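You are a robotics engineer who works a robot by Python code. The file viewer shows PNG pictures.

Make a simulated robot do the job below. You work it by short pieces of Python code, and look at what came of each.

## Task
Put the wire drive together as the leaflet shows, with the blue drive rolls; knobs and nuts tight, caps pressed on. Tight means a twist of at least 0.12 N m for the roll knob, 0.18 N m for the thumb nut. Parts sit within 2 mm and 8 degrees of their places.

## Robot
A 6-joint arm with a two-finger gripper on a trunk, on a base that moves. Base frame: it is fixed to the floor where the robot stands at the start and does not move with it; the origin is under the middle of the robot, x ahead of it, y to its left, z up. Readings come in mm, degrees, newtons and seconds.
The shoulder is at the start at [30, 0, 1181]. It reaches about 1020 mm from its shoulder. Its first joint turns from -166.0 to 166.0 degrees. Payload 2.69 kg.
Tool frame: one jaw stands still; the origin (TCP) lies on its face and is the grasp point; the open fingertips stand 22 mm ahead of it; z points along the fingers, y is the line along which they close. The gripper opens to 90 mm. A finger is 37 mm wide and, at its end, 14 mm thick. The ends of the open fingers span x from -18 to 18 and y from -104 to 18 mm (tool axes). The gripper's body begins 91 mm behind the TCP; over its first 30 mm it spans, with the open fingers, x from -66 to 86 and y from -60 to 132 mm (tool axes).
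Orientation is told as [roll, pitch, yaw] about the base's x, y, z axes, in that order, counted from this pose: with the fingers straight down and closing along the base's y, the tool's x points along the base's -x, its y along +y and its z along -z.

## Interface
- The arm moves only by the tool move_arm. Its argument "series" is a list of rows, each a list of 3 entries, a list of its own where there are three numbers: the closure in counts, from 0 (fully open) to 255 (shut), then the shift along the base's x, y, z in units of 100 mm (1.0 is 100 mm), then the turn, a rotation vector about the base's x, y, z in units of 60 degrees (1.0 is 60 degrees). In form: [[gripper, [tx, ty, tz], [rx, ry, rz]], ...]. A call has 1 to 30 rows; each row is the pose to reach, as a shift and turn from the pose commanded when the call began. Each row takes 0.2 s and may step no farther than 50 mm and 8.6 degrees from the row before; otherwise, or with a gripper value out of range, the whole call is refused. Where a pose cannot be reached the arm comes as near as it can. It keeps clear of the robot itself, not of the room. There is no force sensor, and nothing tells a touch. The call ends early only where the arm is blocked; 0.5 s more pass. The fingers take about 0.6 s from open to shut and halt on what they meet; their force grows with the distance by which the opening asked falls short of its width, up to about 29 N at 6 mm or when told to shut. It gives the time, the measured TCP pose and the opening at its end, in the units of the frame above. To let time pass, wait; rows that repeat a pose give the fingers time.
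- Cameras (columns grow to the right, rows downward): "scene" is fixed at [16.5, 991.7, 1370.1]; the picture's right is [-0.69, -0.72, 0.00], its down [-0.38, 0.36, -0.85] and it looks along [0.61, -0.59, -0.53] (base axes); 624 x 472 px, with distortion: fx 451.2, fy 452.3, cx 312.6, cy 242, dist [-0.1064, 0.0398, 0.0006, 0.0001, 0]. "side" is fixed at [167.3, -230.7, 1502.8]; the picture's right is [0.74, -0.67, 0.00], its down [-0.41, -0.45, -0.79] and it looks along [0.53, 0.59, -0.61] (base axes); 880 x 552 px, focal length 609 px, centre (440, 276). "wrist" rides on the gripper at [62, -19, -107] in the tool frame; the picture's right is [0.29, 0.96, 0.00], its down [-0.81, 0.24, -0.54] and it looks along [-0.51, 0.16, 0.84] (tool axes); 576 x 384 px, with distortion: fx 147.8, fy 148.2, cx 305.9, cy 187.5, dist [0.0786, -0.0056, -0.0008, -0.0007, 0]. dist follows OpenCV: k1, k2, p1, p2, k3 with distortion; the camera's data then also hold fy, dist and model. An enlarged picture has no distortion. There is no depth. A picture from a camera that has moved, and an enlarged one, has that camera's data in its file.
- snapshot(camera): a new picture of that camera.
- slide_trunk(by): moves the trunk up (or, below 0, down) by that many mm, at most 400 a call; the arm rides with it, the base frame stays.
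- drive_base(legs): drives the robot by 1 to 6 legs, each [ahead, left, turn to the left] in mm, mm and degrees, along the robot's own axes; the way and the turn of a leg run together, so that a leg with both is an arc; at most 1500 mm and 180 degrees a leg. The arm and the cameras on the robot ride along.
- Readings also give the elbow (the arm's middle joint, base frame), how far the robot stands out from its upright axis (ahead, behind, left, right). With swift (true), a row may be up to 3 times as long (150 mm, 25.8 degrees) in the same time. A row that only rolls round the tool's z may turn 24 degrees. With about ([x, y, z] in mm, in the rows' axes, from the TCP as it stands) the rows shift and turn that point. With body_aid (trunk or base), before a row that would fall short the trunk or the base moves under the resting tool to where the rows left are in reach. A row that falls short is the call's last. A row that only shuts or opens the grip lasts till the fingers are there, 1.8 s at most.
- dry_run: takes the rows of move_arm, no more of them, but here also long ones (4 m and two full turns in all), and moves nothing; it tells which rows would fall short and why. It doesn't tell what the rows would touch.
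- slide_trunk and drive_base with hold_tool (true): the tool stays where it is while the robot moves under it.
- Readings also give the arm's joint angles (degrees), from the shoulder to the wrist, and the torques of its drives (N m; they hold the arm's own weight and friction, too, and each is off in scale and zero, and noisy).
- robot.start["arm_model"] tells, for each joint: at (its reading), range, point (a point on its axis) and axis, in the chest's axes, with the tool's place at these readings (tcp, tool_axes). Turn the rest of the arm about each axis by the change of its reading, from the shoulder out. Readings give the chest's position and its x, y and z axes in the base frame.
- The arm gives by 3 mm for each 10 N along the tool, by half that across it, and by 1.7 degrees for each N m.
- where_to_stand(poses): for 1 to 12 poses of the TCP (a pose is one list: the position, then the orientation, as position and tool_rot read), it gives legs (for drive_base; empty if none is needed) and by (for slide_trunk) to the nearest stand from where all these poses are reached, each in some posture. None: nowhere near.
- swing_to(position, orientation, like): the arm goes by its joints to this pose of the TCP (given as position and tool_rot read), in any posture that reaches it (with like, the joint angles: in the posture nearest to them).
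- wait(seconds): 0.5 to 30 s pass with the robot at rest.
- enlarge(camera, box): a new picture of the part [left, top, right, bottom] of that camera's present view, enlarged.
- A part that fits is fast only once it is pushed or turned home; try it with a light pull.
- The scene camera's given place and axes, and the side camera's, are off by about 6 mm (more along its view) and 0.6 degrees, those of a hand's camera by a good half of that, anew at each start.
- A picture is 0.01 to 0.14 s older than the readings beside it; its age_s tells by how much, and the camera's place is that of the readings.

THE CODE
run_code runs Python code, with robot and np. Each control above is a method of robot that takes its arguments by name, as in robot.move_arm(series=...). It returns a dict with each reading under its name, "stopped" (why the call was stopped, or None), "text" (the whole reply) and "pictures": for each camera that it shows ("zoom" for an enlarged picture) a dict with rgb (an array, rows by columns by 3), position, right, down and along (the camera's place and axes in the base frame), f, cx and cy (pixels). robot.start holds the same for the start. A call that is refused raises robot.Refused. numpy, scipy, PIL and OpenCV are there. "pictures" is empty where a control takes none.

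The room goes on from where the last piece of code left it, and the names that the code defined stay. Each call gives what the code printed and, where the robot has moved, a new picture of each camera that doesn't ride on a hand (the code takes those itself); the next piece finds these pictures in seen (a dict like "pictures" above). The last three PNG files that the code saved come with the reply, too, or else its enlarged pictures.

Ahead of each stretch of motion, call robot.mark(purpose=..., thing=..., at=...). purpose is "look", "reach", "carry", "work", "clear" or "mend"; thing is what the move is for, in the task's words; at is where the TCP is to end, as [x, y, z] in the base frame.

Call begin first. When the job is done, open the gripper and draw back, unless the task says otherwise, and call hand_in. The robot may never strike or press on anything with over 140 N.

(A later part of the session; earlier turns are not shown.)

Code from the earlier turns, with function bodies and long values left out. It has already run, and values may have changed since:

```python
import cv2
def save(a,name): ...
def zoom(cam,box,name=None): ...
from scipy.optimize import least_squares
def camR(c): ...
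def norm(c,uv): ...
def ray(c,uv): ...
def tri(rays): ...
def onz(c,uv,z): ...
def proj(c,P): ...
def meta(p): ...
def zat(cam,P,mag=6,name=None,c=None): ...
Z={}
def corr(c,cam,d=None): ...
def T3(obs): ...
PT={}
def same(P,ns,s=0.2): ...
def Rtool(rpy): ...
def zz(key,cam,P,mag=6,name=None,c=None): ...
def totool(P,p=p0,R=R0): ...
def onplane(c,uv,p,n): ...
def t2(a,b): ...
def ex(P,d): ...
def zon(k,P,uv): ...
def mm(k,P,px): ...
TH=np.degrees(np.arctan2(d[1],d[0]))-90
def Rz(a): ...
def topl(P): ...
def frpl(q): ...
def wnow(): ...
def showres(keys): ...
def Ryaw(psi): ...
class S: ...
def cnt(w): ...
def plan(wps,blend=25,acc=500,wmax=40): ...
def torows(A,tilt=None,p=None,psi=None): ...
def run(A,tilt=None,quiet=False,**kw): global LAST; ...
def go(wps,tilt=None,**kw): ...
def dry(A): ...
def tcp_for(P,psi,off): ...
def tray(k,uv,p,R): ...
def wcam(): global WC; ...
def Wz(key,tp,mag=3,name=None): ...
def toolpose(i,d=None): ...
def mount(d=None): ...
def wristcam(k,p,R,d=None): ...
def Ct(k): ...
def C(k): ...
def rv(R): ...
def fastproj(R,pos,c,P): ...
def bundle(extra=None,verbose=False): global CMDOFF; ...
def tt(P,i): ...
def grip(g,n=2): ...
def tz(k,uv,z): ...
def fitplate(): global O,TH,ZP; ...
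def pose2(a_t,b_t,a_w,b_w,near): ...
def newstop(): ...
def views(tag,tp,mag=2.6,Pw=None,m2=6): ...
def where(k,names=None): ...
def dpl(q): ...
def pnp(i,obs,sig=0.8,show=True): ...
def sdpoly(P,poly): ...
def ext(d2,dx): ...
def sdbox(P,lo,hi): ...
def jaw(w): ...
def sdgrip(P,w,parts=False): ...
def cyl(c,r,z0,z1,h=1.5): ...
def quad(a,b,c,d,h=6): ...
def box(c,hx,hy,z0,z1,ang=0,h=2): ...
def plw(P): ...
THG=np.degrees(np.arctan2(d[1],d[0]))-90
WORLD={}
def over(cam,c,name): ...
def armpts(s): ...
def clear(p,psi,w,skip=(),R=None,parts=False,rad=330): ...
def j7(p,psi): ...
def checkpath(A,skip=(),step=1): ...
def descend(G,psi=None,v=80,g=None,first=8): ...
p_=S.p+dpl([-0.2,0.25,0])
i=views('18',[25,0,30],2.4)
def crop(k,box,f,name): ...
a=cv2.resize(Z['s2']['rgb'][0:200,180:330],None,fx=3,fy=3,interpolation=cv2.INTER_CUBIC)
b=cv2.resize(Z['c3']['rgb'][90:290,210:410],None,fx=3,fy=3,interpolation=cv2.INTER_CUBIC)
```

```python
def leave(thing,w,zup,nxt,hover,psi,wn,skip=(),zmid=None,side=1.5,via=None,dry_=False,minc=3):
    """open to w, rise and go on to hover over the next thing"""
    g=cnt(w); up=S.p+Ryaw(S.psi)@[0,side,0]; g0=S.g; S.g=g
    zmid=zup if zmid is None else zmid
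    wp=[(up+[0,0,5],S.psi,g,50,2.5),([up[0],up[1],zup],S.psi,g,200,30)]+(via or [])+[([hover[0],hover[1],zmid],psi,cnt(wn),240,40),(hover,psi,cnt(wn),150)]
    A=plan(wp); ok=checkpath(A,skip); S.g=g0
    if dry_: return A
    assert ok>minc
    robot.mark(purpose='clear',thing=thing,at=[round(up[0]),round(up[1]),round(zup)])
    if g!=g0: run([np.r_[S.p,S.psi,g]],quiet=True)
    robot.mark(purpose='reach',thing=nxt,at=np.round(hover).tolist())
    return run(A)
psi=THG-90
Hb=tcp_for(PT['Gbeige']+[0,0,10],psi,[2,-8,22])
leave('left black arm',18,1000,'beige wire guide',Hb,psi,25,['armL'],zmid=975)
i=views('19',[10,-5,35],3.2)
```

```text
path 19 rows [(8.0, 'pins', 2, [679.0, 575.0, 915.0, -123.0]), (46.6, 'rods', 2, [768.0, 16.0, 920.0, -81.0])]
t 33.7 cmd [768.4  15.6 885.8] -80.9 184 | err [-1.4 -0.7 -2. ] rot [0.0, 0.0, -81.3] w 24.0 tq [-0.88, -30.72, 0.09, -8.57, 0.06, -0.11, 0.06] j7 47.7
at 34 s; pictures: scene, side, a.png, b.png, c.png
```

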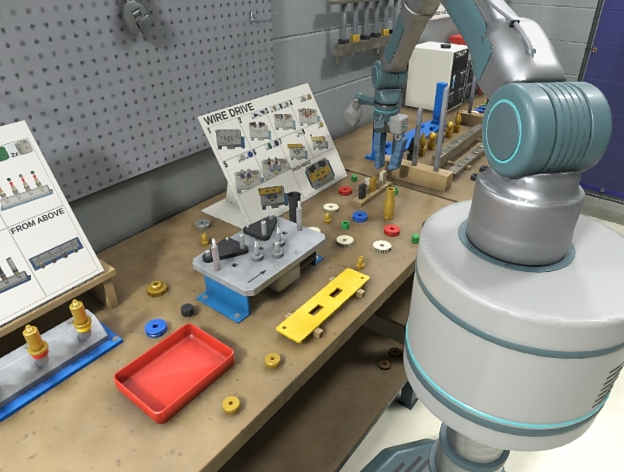

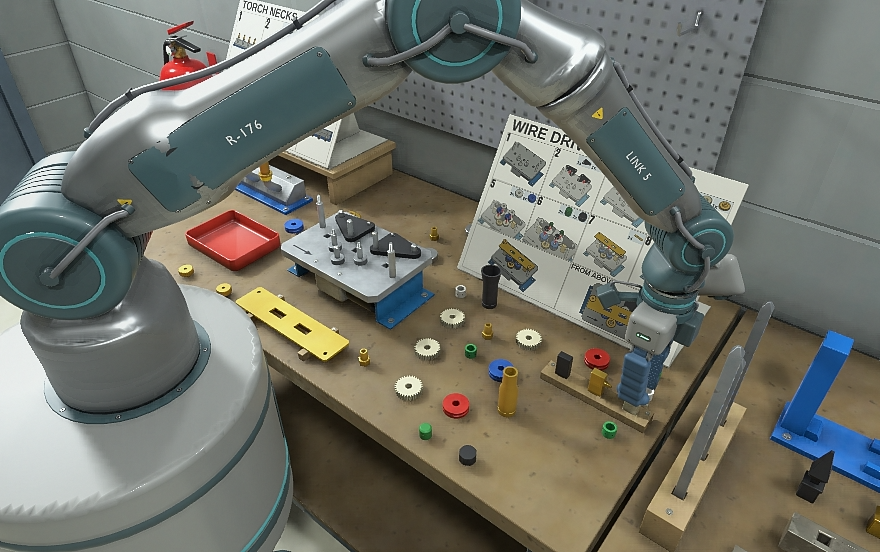

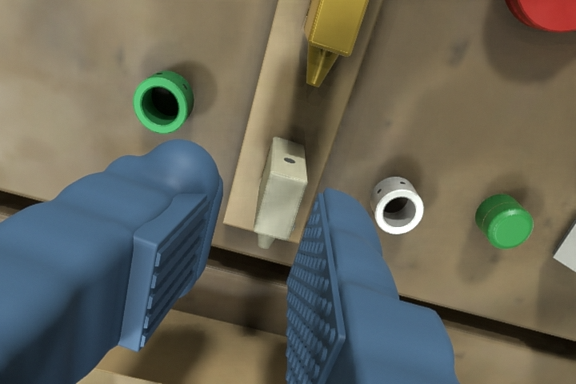

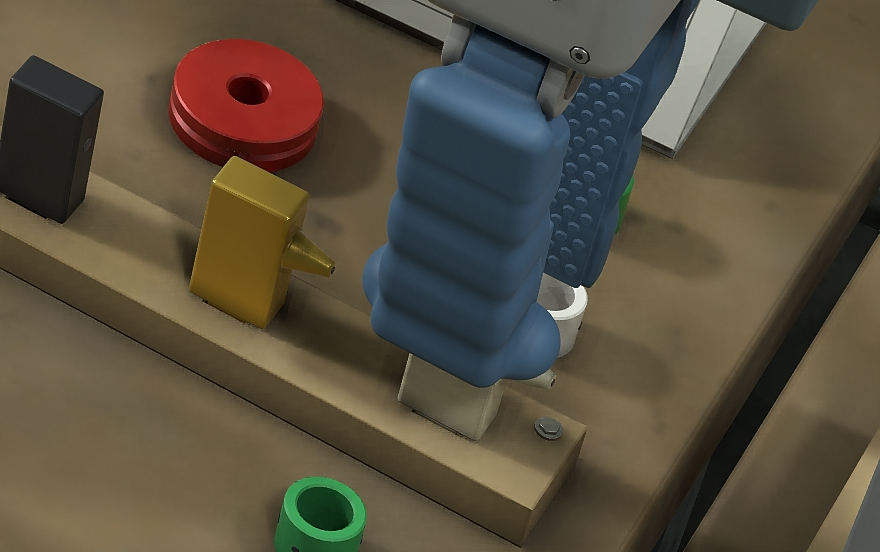

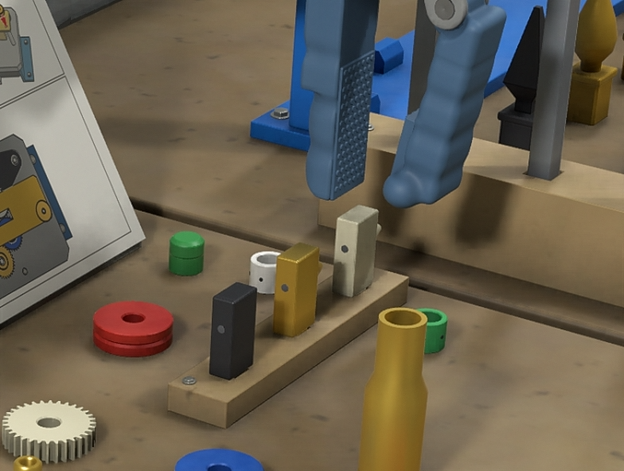

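```python
PT['gr2']=onz(C('s2'),(527,472),815.3);PT['wr2']=onz(C('s2'),(751,255),815.3)
p,R=pnp(i,[('w19','capB',(510,228)),('w19','gr2',(160,107)),('w19','wr2',(398,211.5)),('s19','B',(578,286)),('c19','A',(333,199)),('c19','B',(363,183)),('c19','C',(343,66)),('c19','D',(374,52))])
q=tt(PT['Gbeige'],i);print(q)
cn=np.array([tz('w19',uv,q[2]) for uv in [(272,172),(307,182),(288,239),(254,231)]]);print(cn.round(1),cn.mean(0))
def grasp_at(target_t,cur_t,i,shift=0,v=70,first=7,g=255):
    """move so that the tool point cur_t comes to target_t, then shut while closing the gap 'shift' to the fixed pad"""
    G=S.p+Ryaw(S.psi)@(np.array(cur_t,float)-np.array(target_t,float))
    A=descend(G,v=v,first=first); G2=G+Ryaw(S.psi)@[0,-shift,0]
    return np.vstack([A,np.r_[G2,S.psi,S.g],np.r_[G2,S.psi,g]])
A=grasp_at([2,-6.5,-4],cn.mean(0),i,1.2); print(A[-1]-np.r_[S.p,S.psi,S.g])
run(A)
i=views('20',[5,-5,15],4.5)
```

```text
pose-cmd [ 0.15 -1.67 -1.19] [ 0.1  -0.15 -0.25] res [ 0.8  0.3  0.  -1.5  0.9  0.1 -1.2  0.2 -1.3  0.2  0.2 -2.8 -0.5  1.7
 -0.2 -1.2]
[ 3.60126502 -7.98733739 30.78888619]
[[ 13.9 -13.5  30.8]
 [ 14.   -2.6  30.8]
 [ -5.8  -2.5  30.8]
 [ -6.3 -13.7  30.8]] [ 3.96488662 -8.07735788 30.78888619]
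[ -3.05264258   1.50195522 -34.78888619   0.          71.        ]
t 35.4 cmd [765.4  17.1 851. ] -80.9 255 | err [-0.2 -1.1  0.7] rot [0.0, 0.1, -81.3] w 10.9 tq [-0.15, -30.77, 0.06, -8.41, 0.07, -0.08, -0.01] j7 47.7
at 35 s; pictures: scene, side, a.png, b.png, c.png
```

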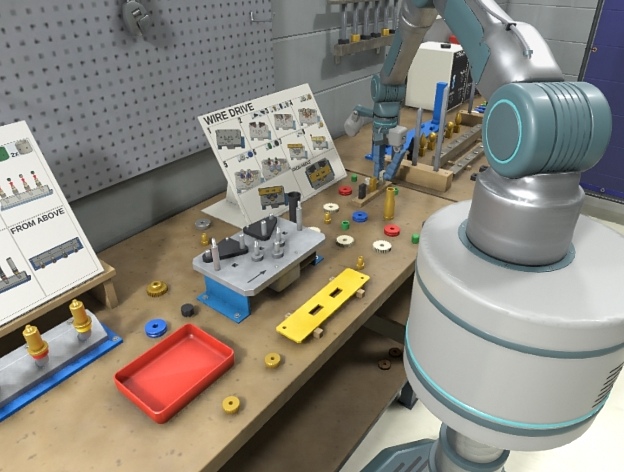

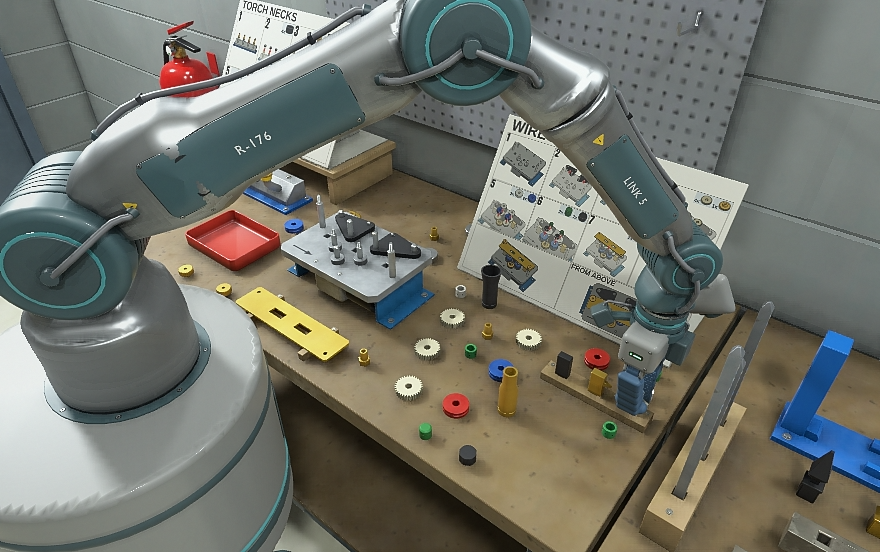

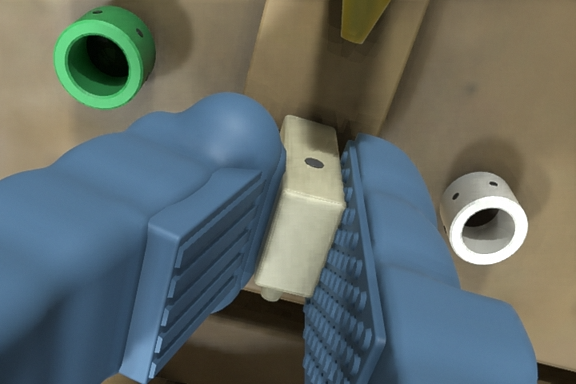

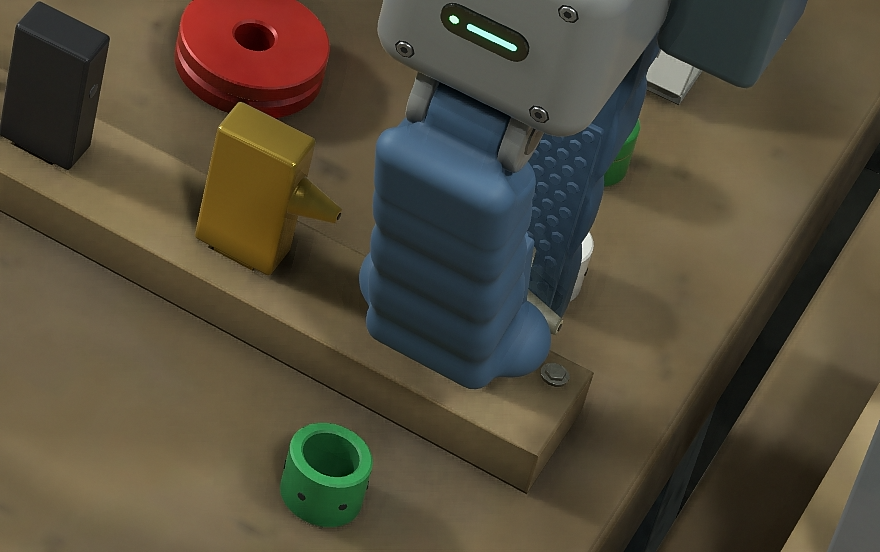

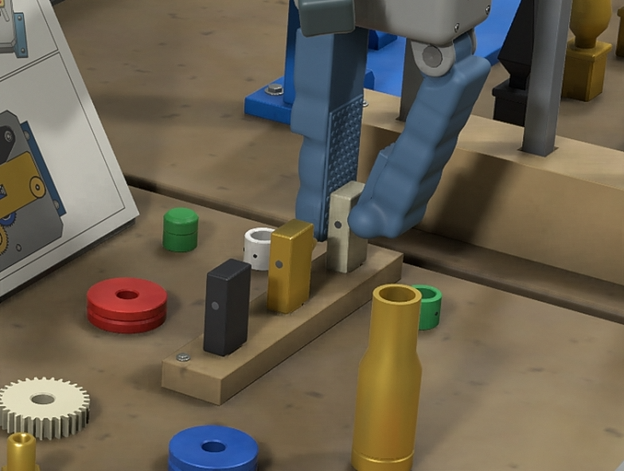

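```python
p,R=pnp(i,[('w20','gr2',(96,65.5)),('w20','wr2',(489,230)),('c20','A',(325,238)),('c20','C',(333,108)),('c20','D',(363,95))])
q=tt(PT['Gbeige'],i);print(q)
cn=np.array([tz('w20',uv,q[2]) for uv in [(283,193),(345,206),(309,297),(253,287)]]);print(cn.round(1),cn.mean(0));GT=cn.mean(0)
OFFP=np.array([-0.7,-2.2,-0.5])
def carry(thing,hover,psi,zup,skip=(),slow=15,at=None,zmid=None,via=None,minc=3):
    zmid=zup if zmid is None else zmid
    A=plan([(S.p+[0,0,slow],S.psi,S.g,50,3),([S.p[0],S.p[1],zup],S.psi,S.g,200,40)]+(via or [])+[([hover[0],hover[1],zmid],psi,S.g,240,30),(hover+[0,0,12],psi,S.g,120,5),(hover,psi,S.g,40)])
    assert checkpath(A,skip)>minc
    robot.mark(purpose='carry',thing=thing,at=np.round(hover if at is None else at).tolist())
    return run(A)
P=tcp_for(frpl([0,74,40]),TH-90,GT)-OFFP
WORLD.pop('Gbeige')
carry('beige wire guide',P+[0,0,16],TH-90,1010,at=P)
i=views('21',[15,-5,45],2.6)
```

```text
pose-cmd [ 1.27 -1.13  0.77] [ 0.15 -0.09 -0.34] res [ 3.4 -0.5 -0.4 -0.4 -3.6  2.4 -1.1  4.   0.  -0.7]
[ 1.31662672 -6.30512336 -2.03186257]
[[ 10.7 -11.7  -2. ]
 [ 11.5  -0.5  -2. ]
 [ -9.   -0.9  -2. ]
 [ -9.9 -11.7  -2. ]] [ 0.83991187 -6.20551008 -2.03186257]
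path 22 rows [(4.3, 'pins', 0, [651.0, 613.0, 944.0, -81.0]), (42.1, 'leaf', 1, [765.0, 17.0, 855.0, -81.0])]
t 41.0 cmd [651.  612.5 929.5] -80.8 255 | err [-0.7 -0.2  0.3] rot [-0.1, 0.0, -81.3] w 10.9 tq [-0.84, -23.73, 0.26, -6.62, -0.06, -0.08, 0.04] j7 111.5
at 41 s; pictures: scene, side, a.png, b.png, c.png
```

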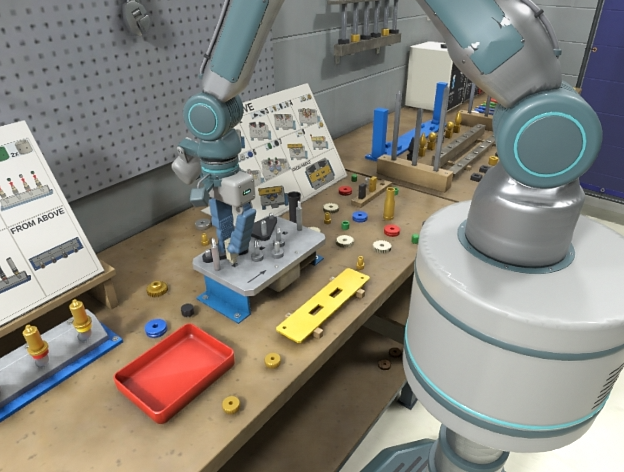

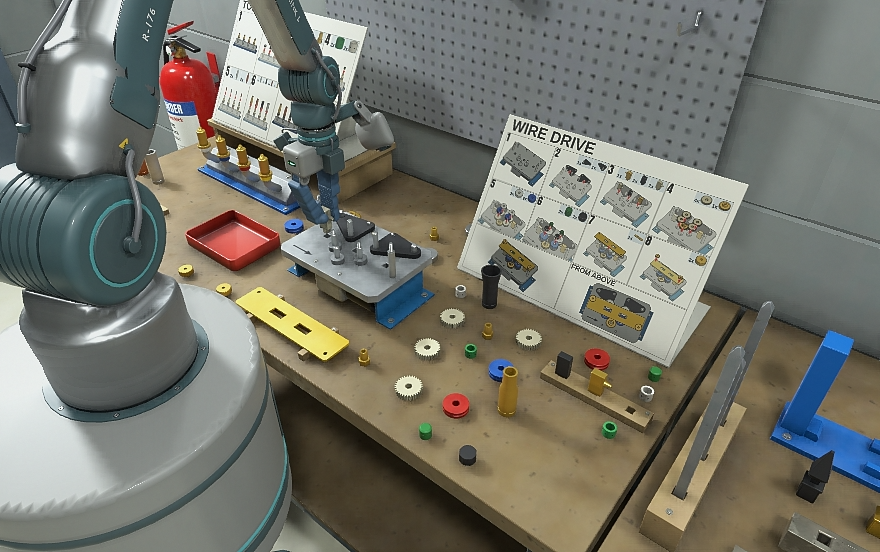

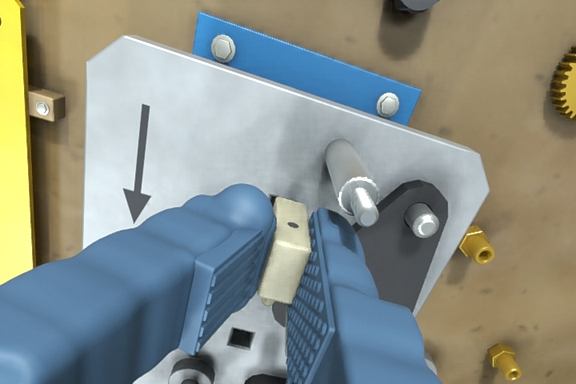

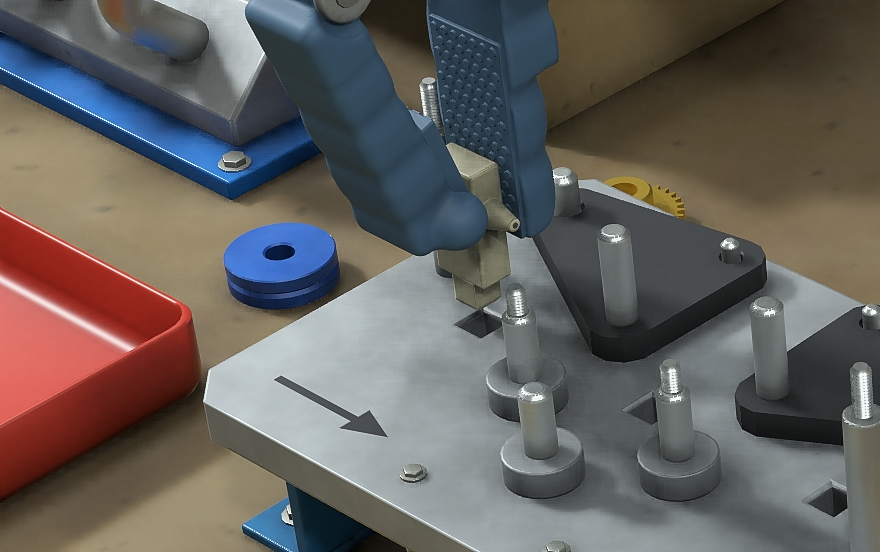

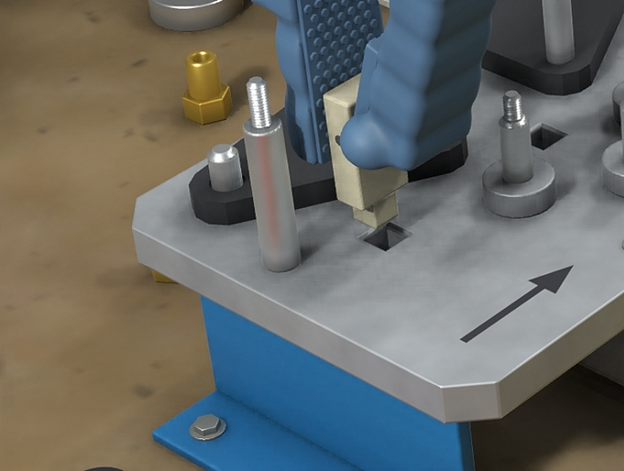

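```python
def panel(k,P,half,f,curves=(),gamma=1):
    c=C(k);u,v=proj(c,P)[0]; l,t=int(u-half),int(v-half)
    M=np.array([[f,0,-l*f+(f-1)/2],[0,f,-t*f+(f-1)/2]],float)
    im=cv2.warpAffine(Z[k]['rgb'],M,(int(2*half*f),int(2*half*f)),flags=cv2.INTER_CUBIC)
    if gamma!=1: im=(255*(im/255.)**gamma).astype(np.uint8)
    for cv_,col in curves:
        uv=proj(c,cv_)@M[:,:2].T+M[:,2]
        cv2.polylines(im,[np.round(uv*16).astype(np.int32)],False,col,1,cv2.LINE_AA,4)
    for x in range((l//20+1)*20,l+2*half,20): cv2.putText(im,str(x),(int((x-l)*f)-10,20),0,.35,(255,0,255),1); cv2.line(im,(int((x-l+.5)*f),0),(int((x-l+.5)*f),7),(255,0,255),1)
    for y in range((t//20+1)*20,t+2*half,20): cv2.putText(im,str(y),(9,int((y-t)*f)+4),0,.35,(255,0,255),1); cv2.line(im,(0,int((y-t+.5)*f)),(7,int((y-t+.5)*f)),(255,0,255),1)
    return im
def rect(c,hx,hy,z): return plw(np.array([[c[0]+sx*hx,c[1]+sy*hy,z] for sx,sy in [(-1,-1),(1,-1),(1,1),(-1,1),(-1,-1)]],float))
def fitpeg(obs,c0,hp=4.8):
    def f(x): return np.concatenate([proj(C(k),frpl([x[0]+sx*x[3],x[1]+sy*x[3],x[2]]))[0]-uv for k,(sx,sy),uv in obs])
    s=least_squares(f,[c0[0],c0[1],5,hp]);print('peg',s.x.round(2),s.fun.round(1));return s.x
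x=fitpeg([('s21',(-1,-1),(476,309)),('s21',(-1,1),(455,298)),('s21',(1,-1),(500,297)),('c21',(-1,1),(376,229)),('c21',(1,1),(354,217)),('c21',(-1,-1),(398,214))],(0,74))
cur=[(rect(x,x[3],x[3],x[2]),(255,0,0)),(rect((0,74),6.3,6.3,0),(0,200,0))]
save(np.hstack([panel(k,frpl([0,74,8]),55,4.5,cur) for k in ('s21','c21')]),'a.png')
p,R=pnp(i,[('w21','postL',(368.5,217)),('w21','arrow',(134.5,223.5)),('w21','bigL',(428,227)),('w21','sqM',(241,338.5)),('w21','bs1',(41.5,108.5)),('s21','B',(523,236)),('s21','D',(498,46)),('s21','C',(429,16)),('c21','A',(316,163))])
print(topl(p+R@GT).round(2),topl(p+R@(GT+[0,0,49])).round(2))
```

```text
peg [ 1.08 76.01  7.99  4.92] [ 0.7 -0.2 -0.1 -0.1  0.3 -1.8  0.3 -0.2  0.7  1.4  0.4  0.8]
pose-cmd [ 0.46 -0.75 -0.11] [ 0.03  0.01 -0.36] res [-0.5  0.5  0.3 -0.1 -0.8  0.6  0.7 -0.1 -0.3 -0.1 -1.   1.1 -0.2 -0.5
  1.9 -1.3  5.9  0.2]
[ 1.38 75.29 56.4 ] [ 1.38 75.32  7.4 ]
at 41 s; pictures: a.png
```

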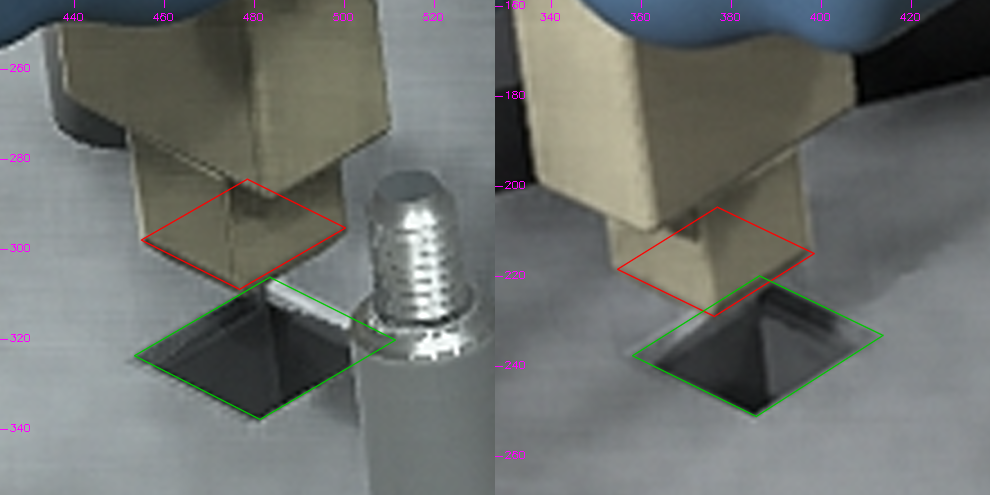

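```python
go([(S.p+dpl([-1.15,-1.85,-6.3]),S.psi+0.3,255,30)])
def quick(tag,Pw):
    zz('s'+tag,'side',Pw,6); zz('c'+tag,'scene',Pw,6)
quick('22',frpl([0,74,8]))
cur=[(rect((0,74),4.92,4.92,1.7),(255,0,0))]
save(np.hstack([panel(k,frpl([0,74,5]),50,5,cur) for k in ('s22','c22')]),'a.png')
```

```text
t 41.8 cmd [650.1 610.5 923.2] -80.5 255 | err [-1.2 -0.4 -0.1] rot [0.0, -0.1, -80.7] w 10.9 tq [-0.48, -23.96, 0.06, -6.42, -0.07, 0.0, 0.03] j7 110.9
at 42 s; pictures: scene, side, a.png
```

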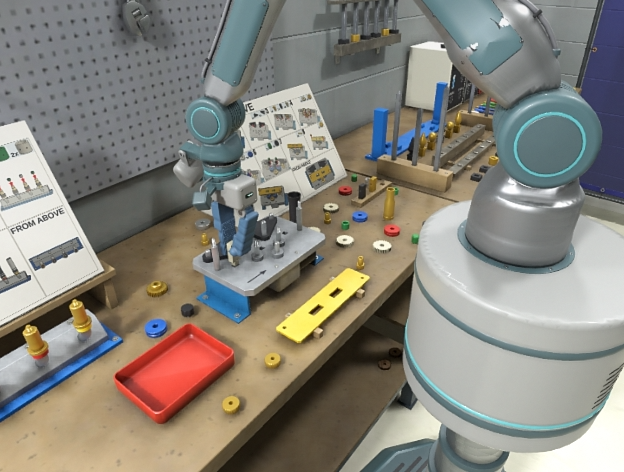

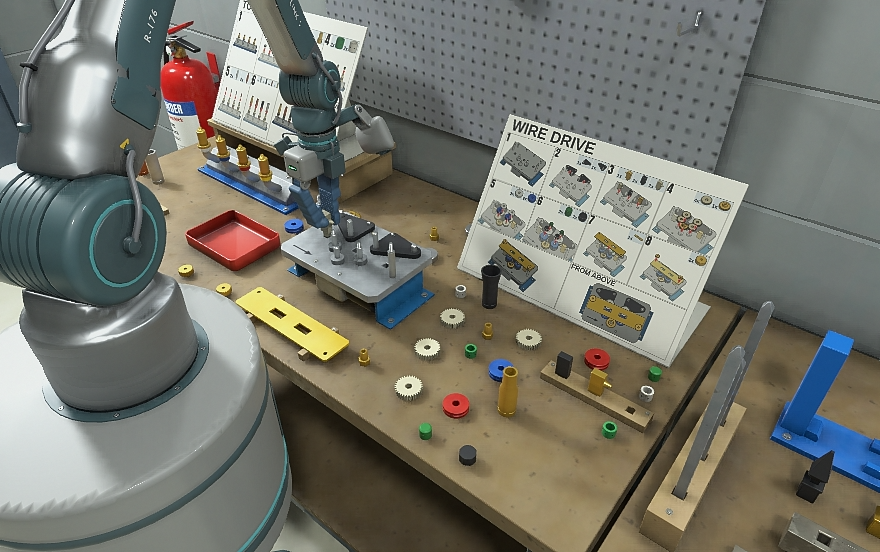

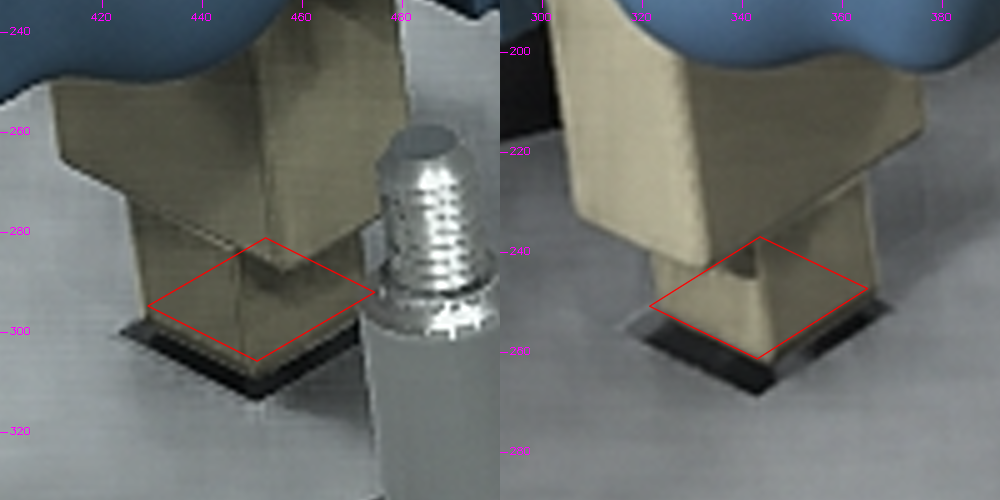

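```python
p_=S.p+dpl([0.45,0.1,0])
go([(p_+[0,0,-1],S.psi,255,10,.5),(p_+[0,0,-11.8],S.psi,255,15)])
i=views('23',[15,-5,35],2.6,Pw=frpl([0,74,15]))
```

```text
t 43.0 cmd [650.5 610.7 911.4] -80.5 255 | err [-1.2 -0.7 -0.4] rot [0.0, -0.1, -80.7] w 10.9 tq [-0.38, -22.02, 0.1, -6.03, 0.13, -0.22, -0.05] j7 110.9
at 43 s; pictures: scene, side, a.png, b.png, c.png
```

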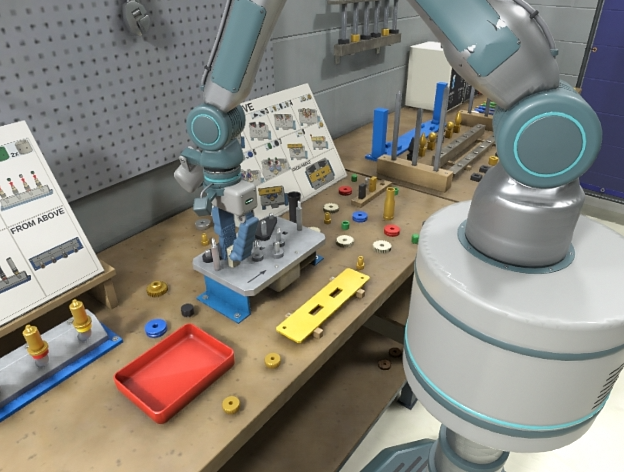

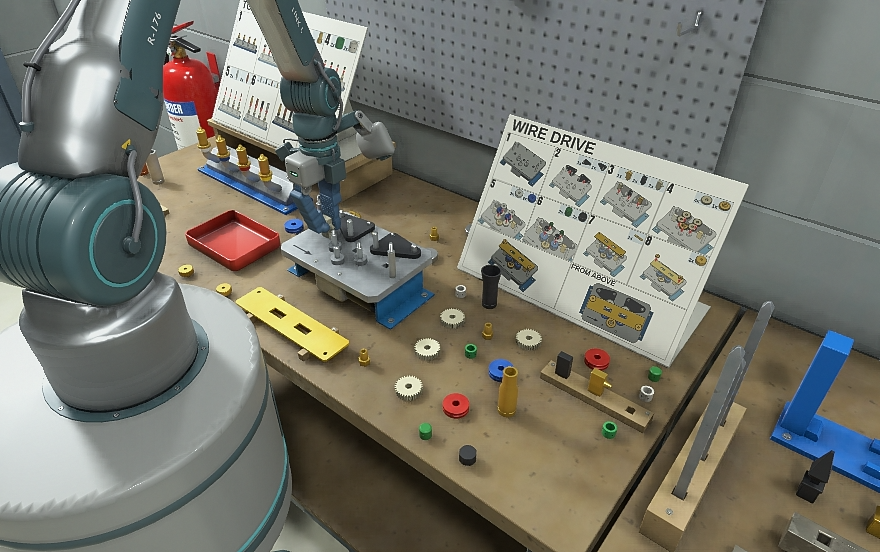

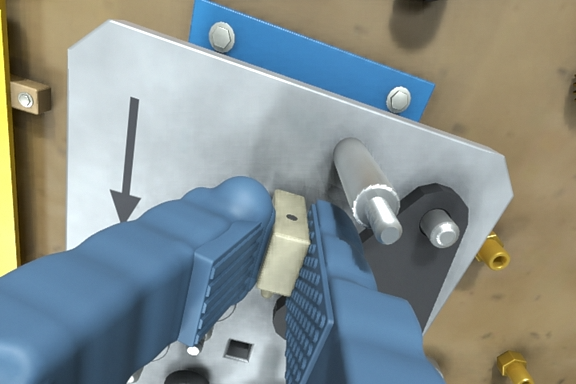

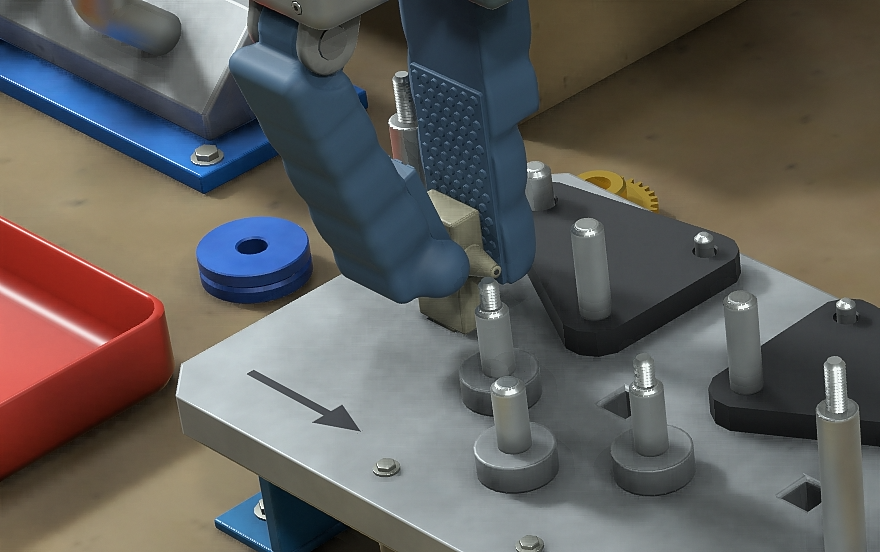

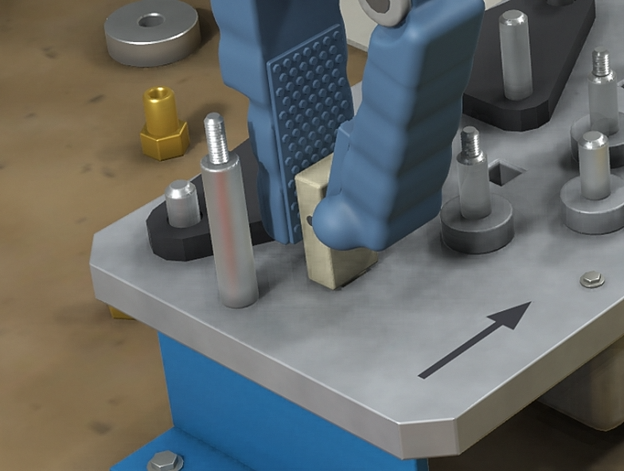

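```python
def guidepts(y,nose):
    P=[box((0,y),5.8,10,0,40,0,1.5)]
    if nose:
        for t in np.linspace(0,1,10):
            a=np.linspace(0,2*np.pi,12,endpoint=False);r_=4.6-3*t
            P.append(np.c_[r_*np.cos(a),np.full(12,y+nose*(10+14*t)),24.5+r_*np.sin(a)])
    return plw(np.vstack(P))
print('nose tip',topl(onplane(C('s23'),(497,271),frpl([0,0,0]),dpl([1,0,0]))).round(1), 'top',topl(T3(dict(w23=(309,245),c23=(296,173)))[0]).round(1))
WORLD['gL']=guidepts(74,-1)
psi=THG-90+0.3
Hb=tcp_for(PT['Gbrass']+[0,0,10],psi,[2,-8.5,22])-[0.5,-1.4,0]
leave('beige wire guide',20,1000,'brass wire guide',Hb,psi,25,['gL'],zmid=975,side=1.2)
i=views('24',[10,-5,35],3.2)
```

```text
nose tip [-0.  51.5 25.6] top [ 3.8 85.4 42.1]
path 18 rows [(6.0, 'pins', 0, [651.0, 611.0, 916.0, -81.0]), (53.8, 'leaf', 1, [760.0, 73.0, 886.0, -81.0])]
t 48.0 cmd [759.8  72.5 885.6] -80.6 184 | err [ 0.5 -3.8 -0.6] rot [0.2, 0.1, -80.8] w 24.5 tq [-0.53, -29.31, 0.11, -8.01, -0.01, -0.16, 0.04] j7 51.0
at 48 s; pictures: scene, side, a.png, b.png, c.png
```

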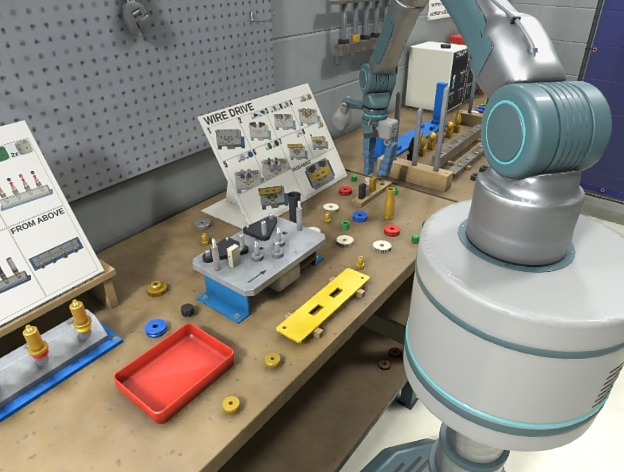

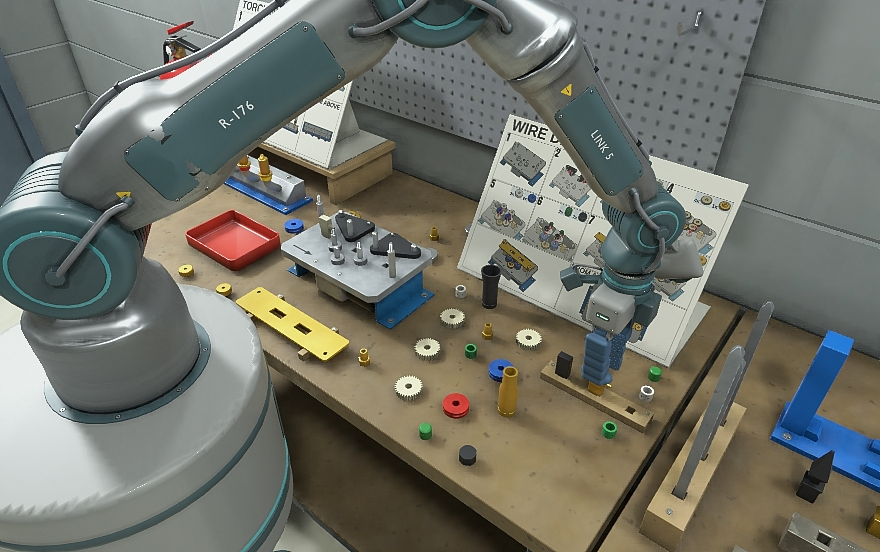

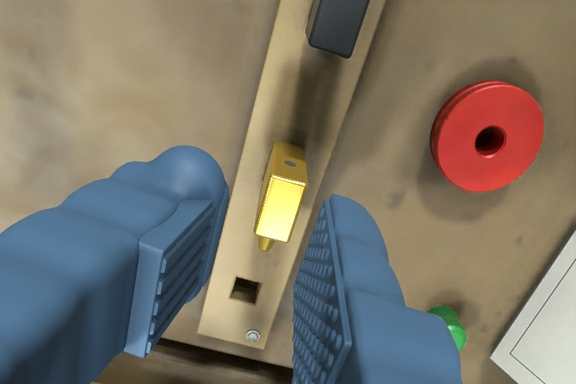

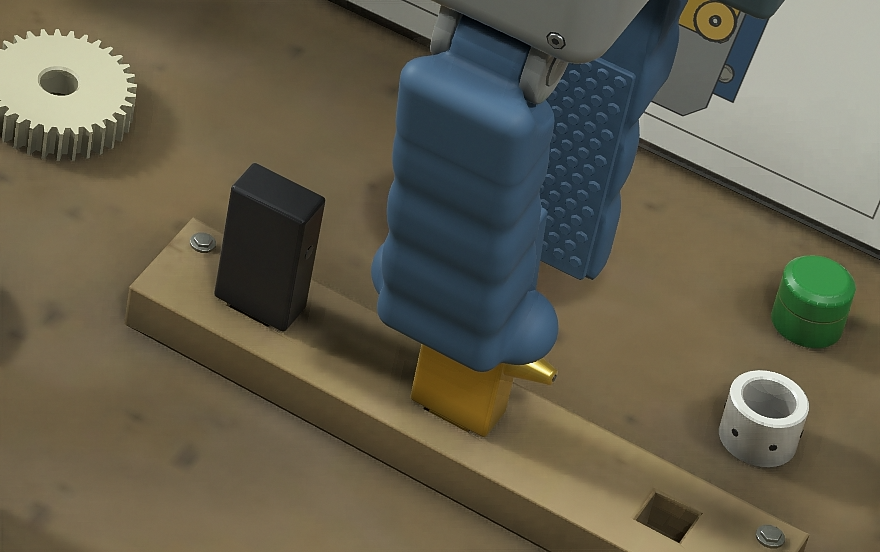

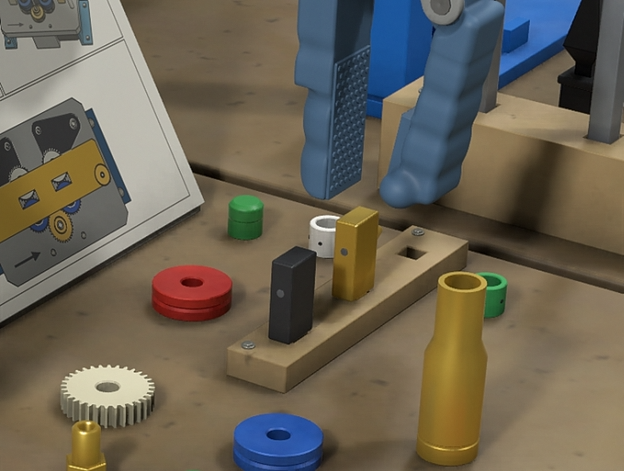

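```python
p,R=pnp(i,[('w24','redB',(490,140)),('s24','B',(584,278)),('s24','D',(632,76)),('c24','A',(329,198)),('c24','B',(360,181)),('c24','C',(337,63)),('c24','D',(368,47))])
q=tt(PT['Gbrass'],i);print(q)
cn=np.array([tz('w24',uv,q[2]) for uv in [(273,175),(306,184),(287,242),(254,233)]]);print(cn.round(1),cn.mean(0))
A=grasp_at([2.3,-7,-5],cn.mean(0),i,1.0); print(A[-1]-np.r_[S.p,S.psi,S.g])
run(A)
i=views('25',[5,-5,15],4.5)
```

```text
pose-cmd [ 2.33 -3.68 -0.78] [ 0.18 -0.18 -0.02] res [ 0.2  0.  -1.2  0.3  0.5  0.1 -1.7  0.7  0.2 -2.5 -0.3  0.8  1.6 -1.3]
[  4.4590088  -10.05231018  31.19717911]
[[ 14.3 -15.2  31.2]
 [ 14.5  -5.   31.2]
 [ -5.5  -5.   31.2]
 [ -5.6 -15.9  31.2]] [  4.42154698 -10.25686927  31.19717911]
[ -4.54572654   1.39938122 -36.19717911   0.          71.        ]
t 50.1 cmd [755.2  73.9 849.4] -80.6 255 | err [-0.3 -3.6 -1.6] rot [0.4, 0.1, -80.7] w 11.4 tq [1.03, -29.47, 0.16, -6.32, -0.13, 0.38, -0.06] j7 50.6
at 50 s; pictures: scene, side, a.png, b.png, c.png
```

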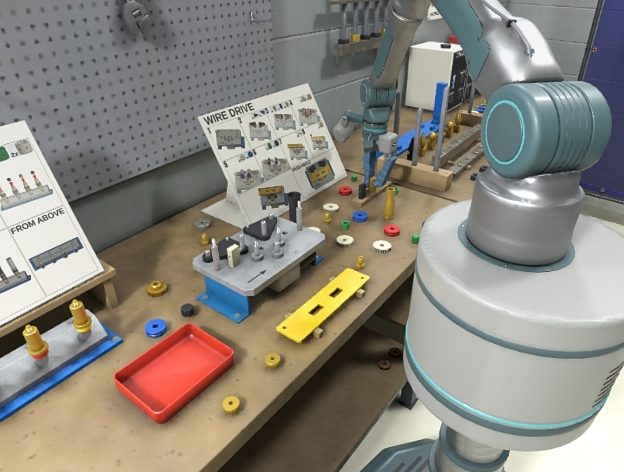

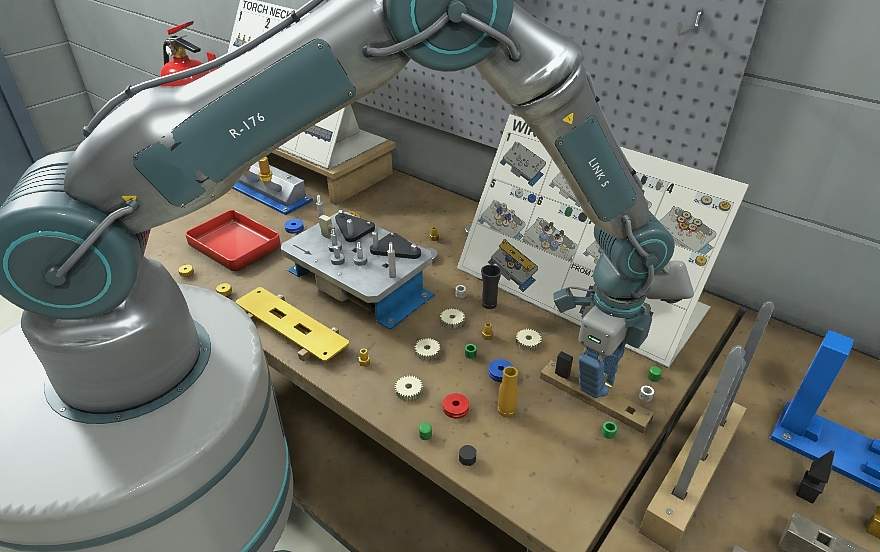

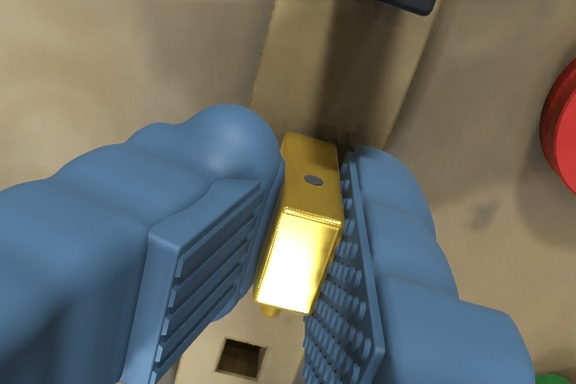

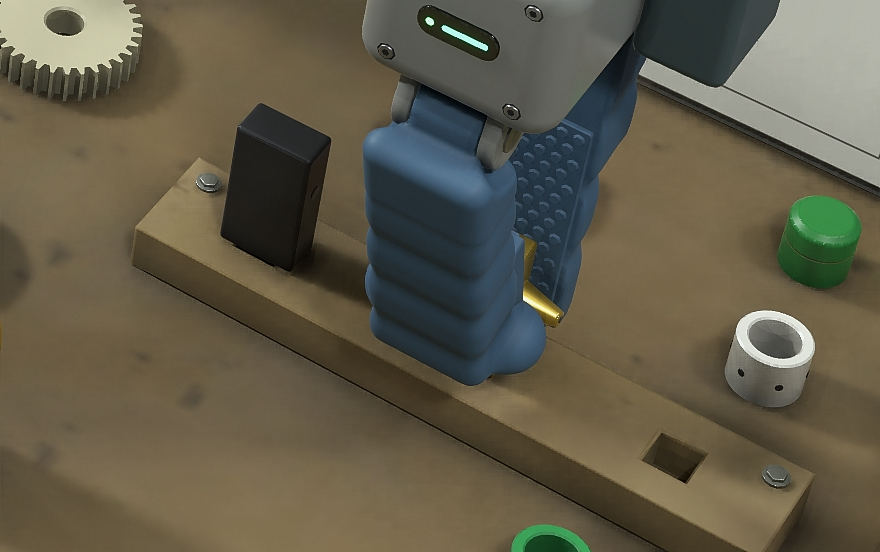

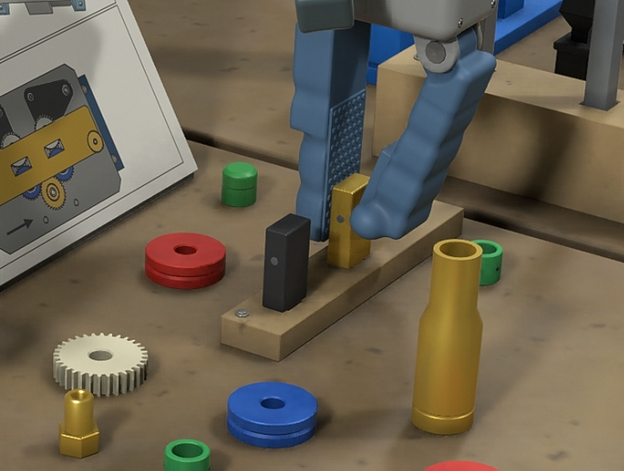

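```python
p,R=pnp(i,[('c25','A',(322,239)),('c25','C',(331,107)),('c25','D',(362,92)),('s25','D',(591,134))])
q=tt(PT['Gbrass'],i);print(q)
cn=np.array([tz('w25',uv,q[2]) for uv in [(281,207),(344,222),(309,314),(253,301)]]);print(cn.round(1),cn.mean(0));GT=cn.mean(0)
P=tcp_for(frpl([0,-74,40]),TH+90,GT)-[0,-2,0]
WORLD.pop('Gbrass')
carry('brass wire guide',P+[0,0,14],TH+90,1010,at=P,minc=2.5)
i=views('26',[15,-5,45],2.6,Pw=frpl([0,-74,10]))
```

```text
pose-cmd [ 2.31 -2.97 -0.62] [ 0.22 -0.31 -0.01] res [-0.4  1.6  0.3  1.6  2.  -2.6  0.2 -0.3]
[ 1.73152086 -5.74307297 -4.84212942]
[[ 11.4 -12.2  -4.8]
 [ 11.8  -0.9  -4.8]
 [ -8.6  -0.9  -4.8]
 [ -8.9 -11.9  -4.8]] [ 1.42652892 -6.45124097 -4.84212942]
path 32 rows [(8.9, 'pins', 0, [661.0, 466.0, 945.0, 99.0]), (42.0, 'leaf', 1, [755.0, 74.0, 853.0, -81.0])]
t 57.5 cmd [661.  466.5 924.2] 99.2 255 | err [-0.6 -1.4 -0.7] rot [0.1, 0.0, 99.0] w 10.7 tq [0.01, -21.7, 0.04, -5.7, 0.0, -0.05, -0.05] j7 -86.3
at 58 s; pictures: scene, side, a.png, b.png, c.png
```

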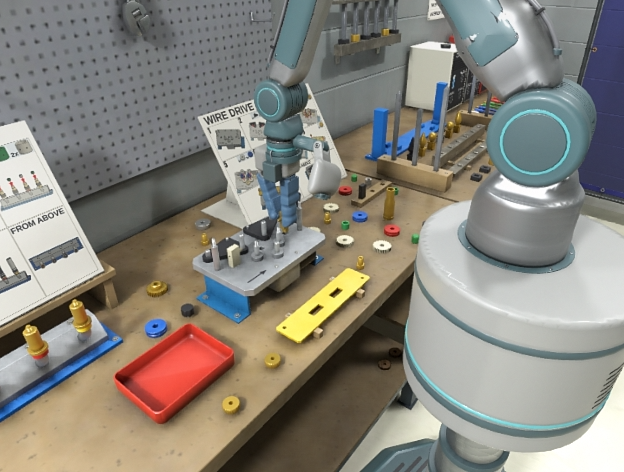

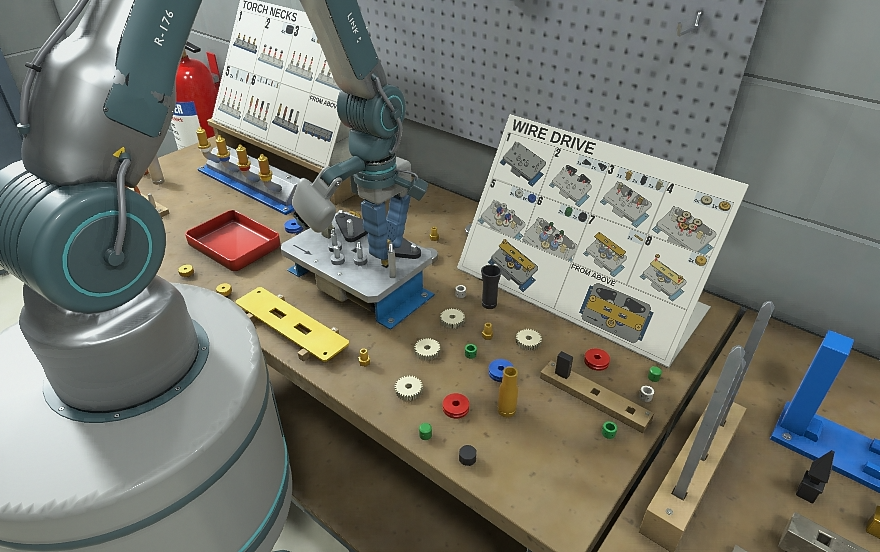

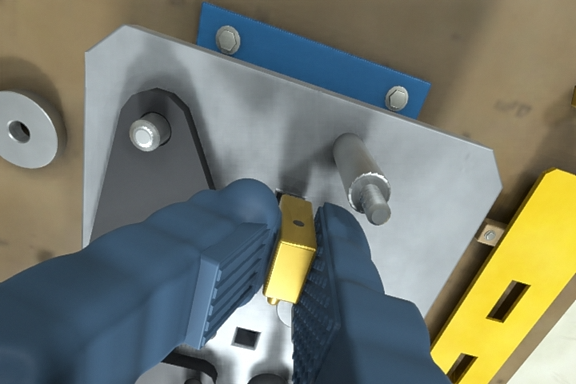

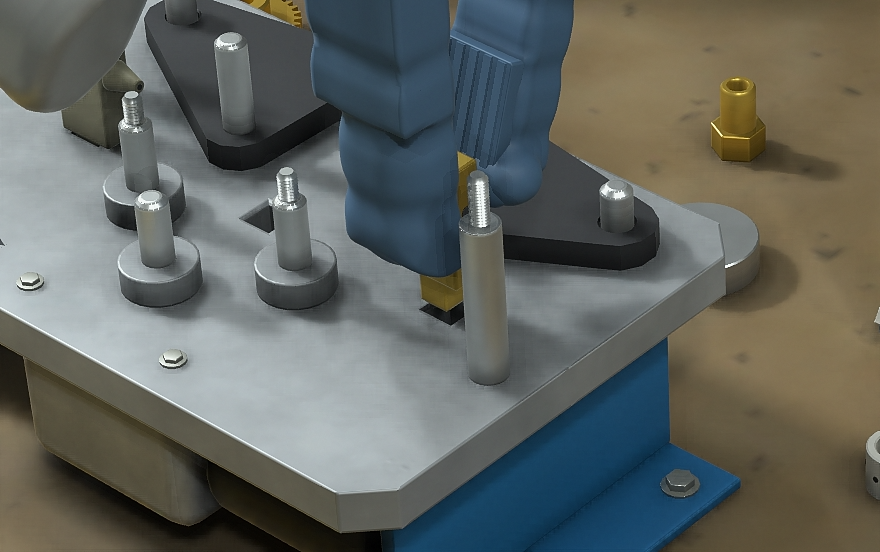

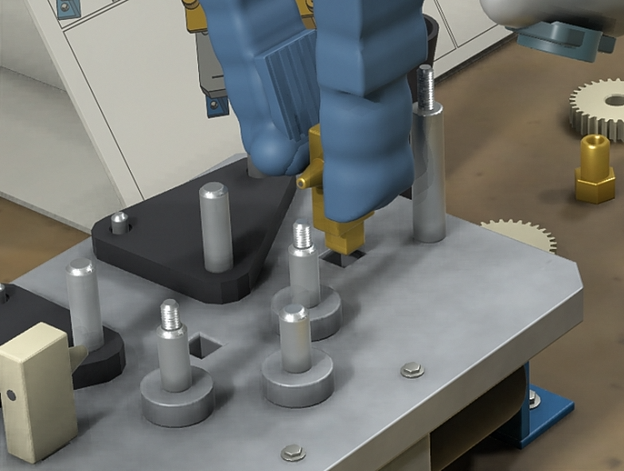

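```python
x=fitpeg([('s26',(-1,-1),(445,311)),('s26',(-1,1),(422,299)),('c26',(-1,1),(346,256)),('c26',(1,1),(327,245)),('c26',(-1,-1),(365,241))],(0,-74))
cur=[(rect(x,x[3],x[3],x[2]),(255,0,0)),(rect((0,-74),6.3,6.3,0),(0,200,0))]
save(np.hstack([panel(k,frpl([0,-74,5]),50,5,cur) for k in ('s26','c26')]),'a.png')
p,R=pnp(i,[('w26','postR',(378,215)),('w26','bigR',(143,136)),('w26','sqM',(246,338)),('w26','bs2',(489.5,236)),('w26','steel2',(19,131))])
cn=np.array([tz('w26',uv,-4.8) for uv in [(279,240),(316,249),(296,303),(264,296)]]);print(cn.mean(0))
print(topl(p+R@GT).round(2),topl(p+R@(GT+[0,0,49])).round(2))
```

```text
peg [ -1.85 -74.25   4.98   4.86] [ 1.2 -0.5 -0.5 -1.   1.5 -1.6 -0.4  1.1  0.1  2.2]
pose-cmd [-1.59 -2.39 -0.53] [-0.09  0.15 -0.1 ] res [ 0.1  0.4 -0.4 -0.5 -0.3 -0.3  0.8 -0.3  0.8  0.4]
[ 1.17834588 -6.33823313 -4.8       ]
[ -1.62 -74.14  53.45] [ -1.76 -74.2    4.45]
at 58 s; pictures: a.png
```

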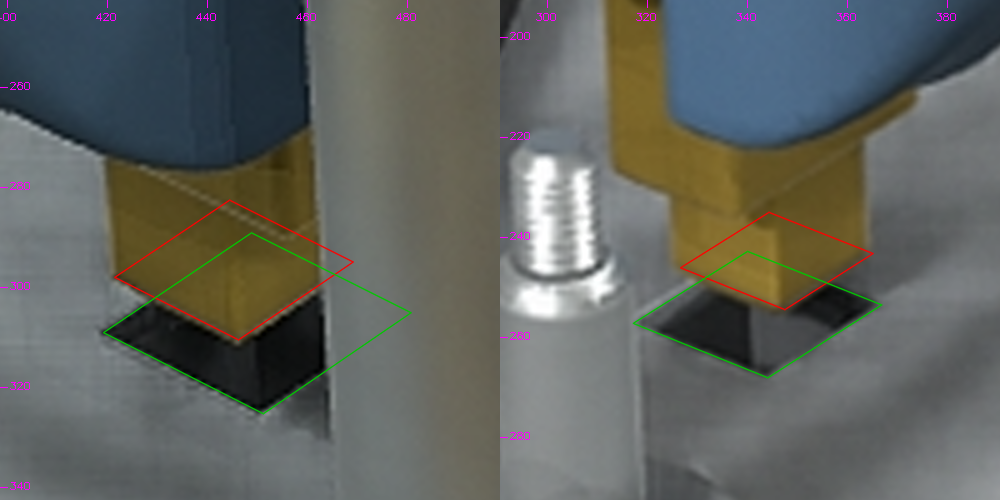

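```python
p_=S.p+dpl([1.45,0.1,0])
go([(p_+[0,0,-2.2],S.psi+.1,255,10,.7),(p_+[0,0,-15.2],S.psi+.1,255,14)])
i=views('27',[15,-5,35],2.6,Pw=frpl([0,-74,15]))
```

```text
t 59.2 cmd [662.4 466.8 909. ] 99.3 255 | err [-1.  -1.1  1.4] rot [0.1, 0.1, 99.0] w 10.7 tq [-1.39, -22.25, 0.13, -4.85, 0.16, 0.07, 0.02] j7 -85.8
at 59 s; pictures: scene, side, a.png, b.png, c.png
```

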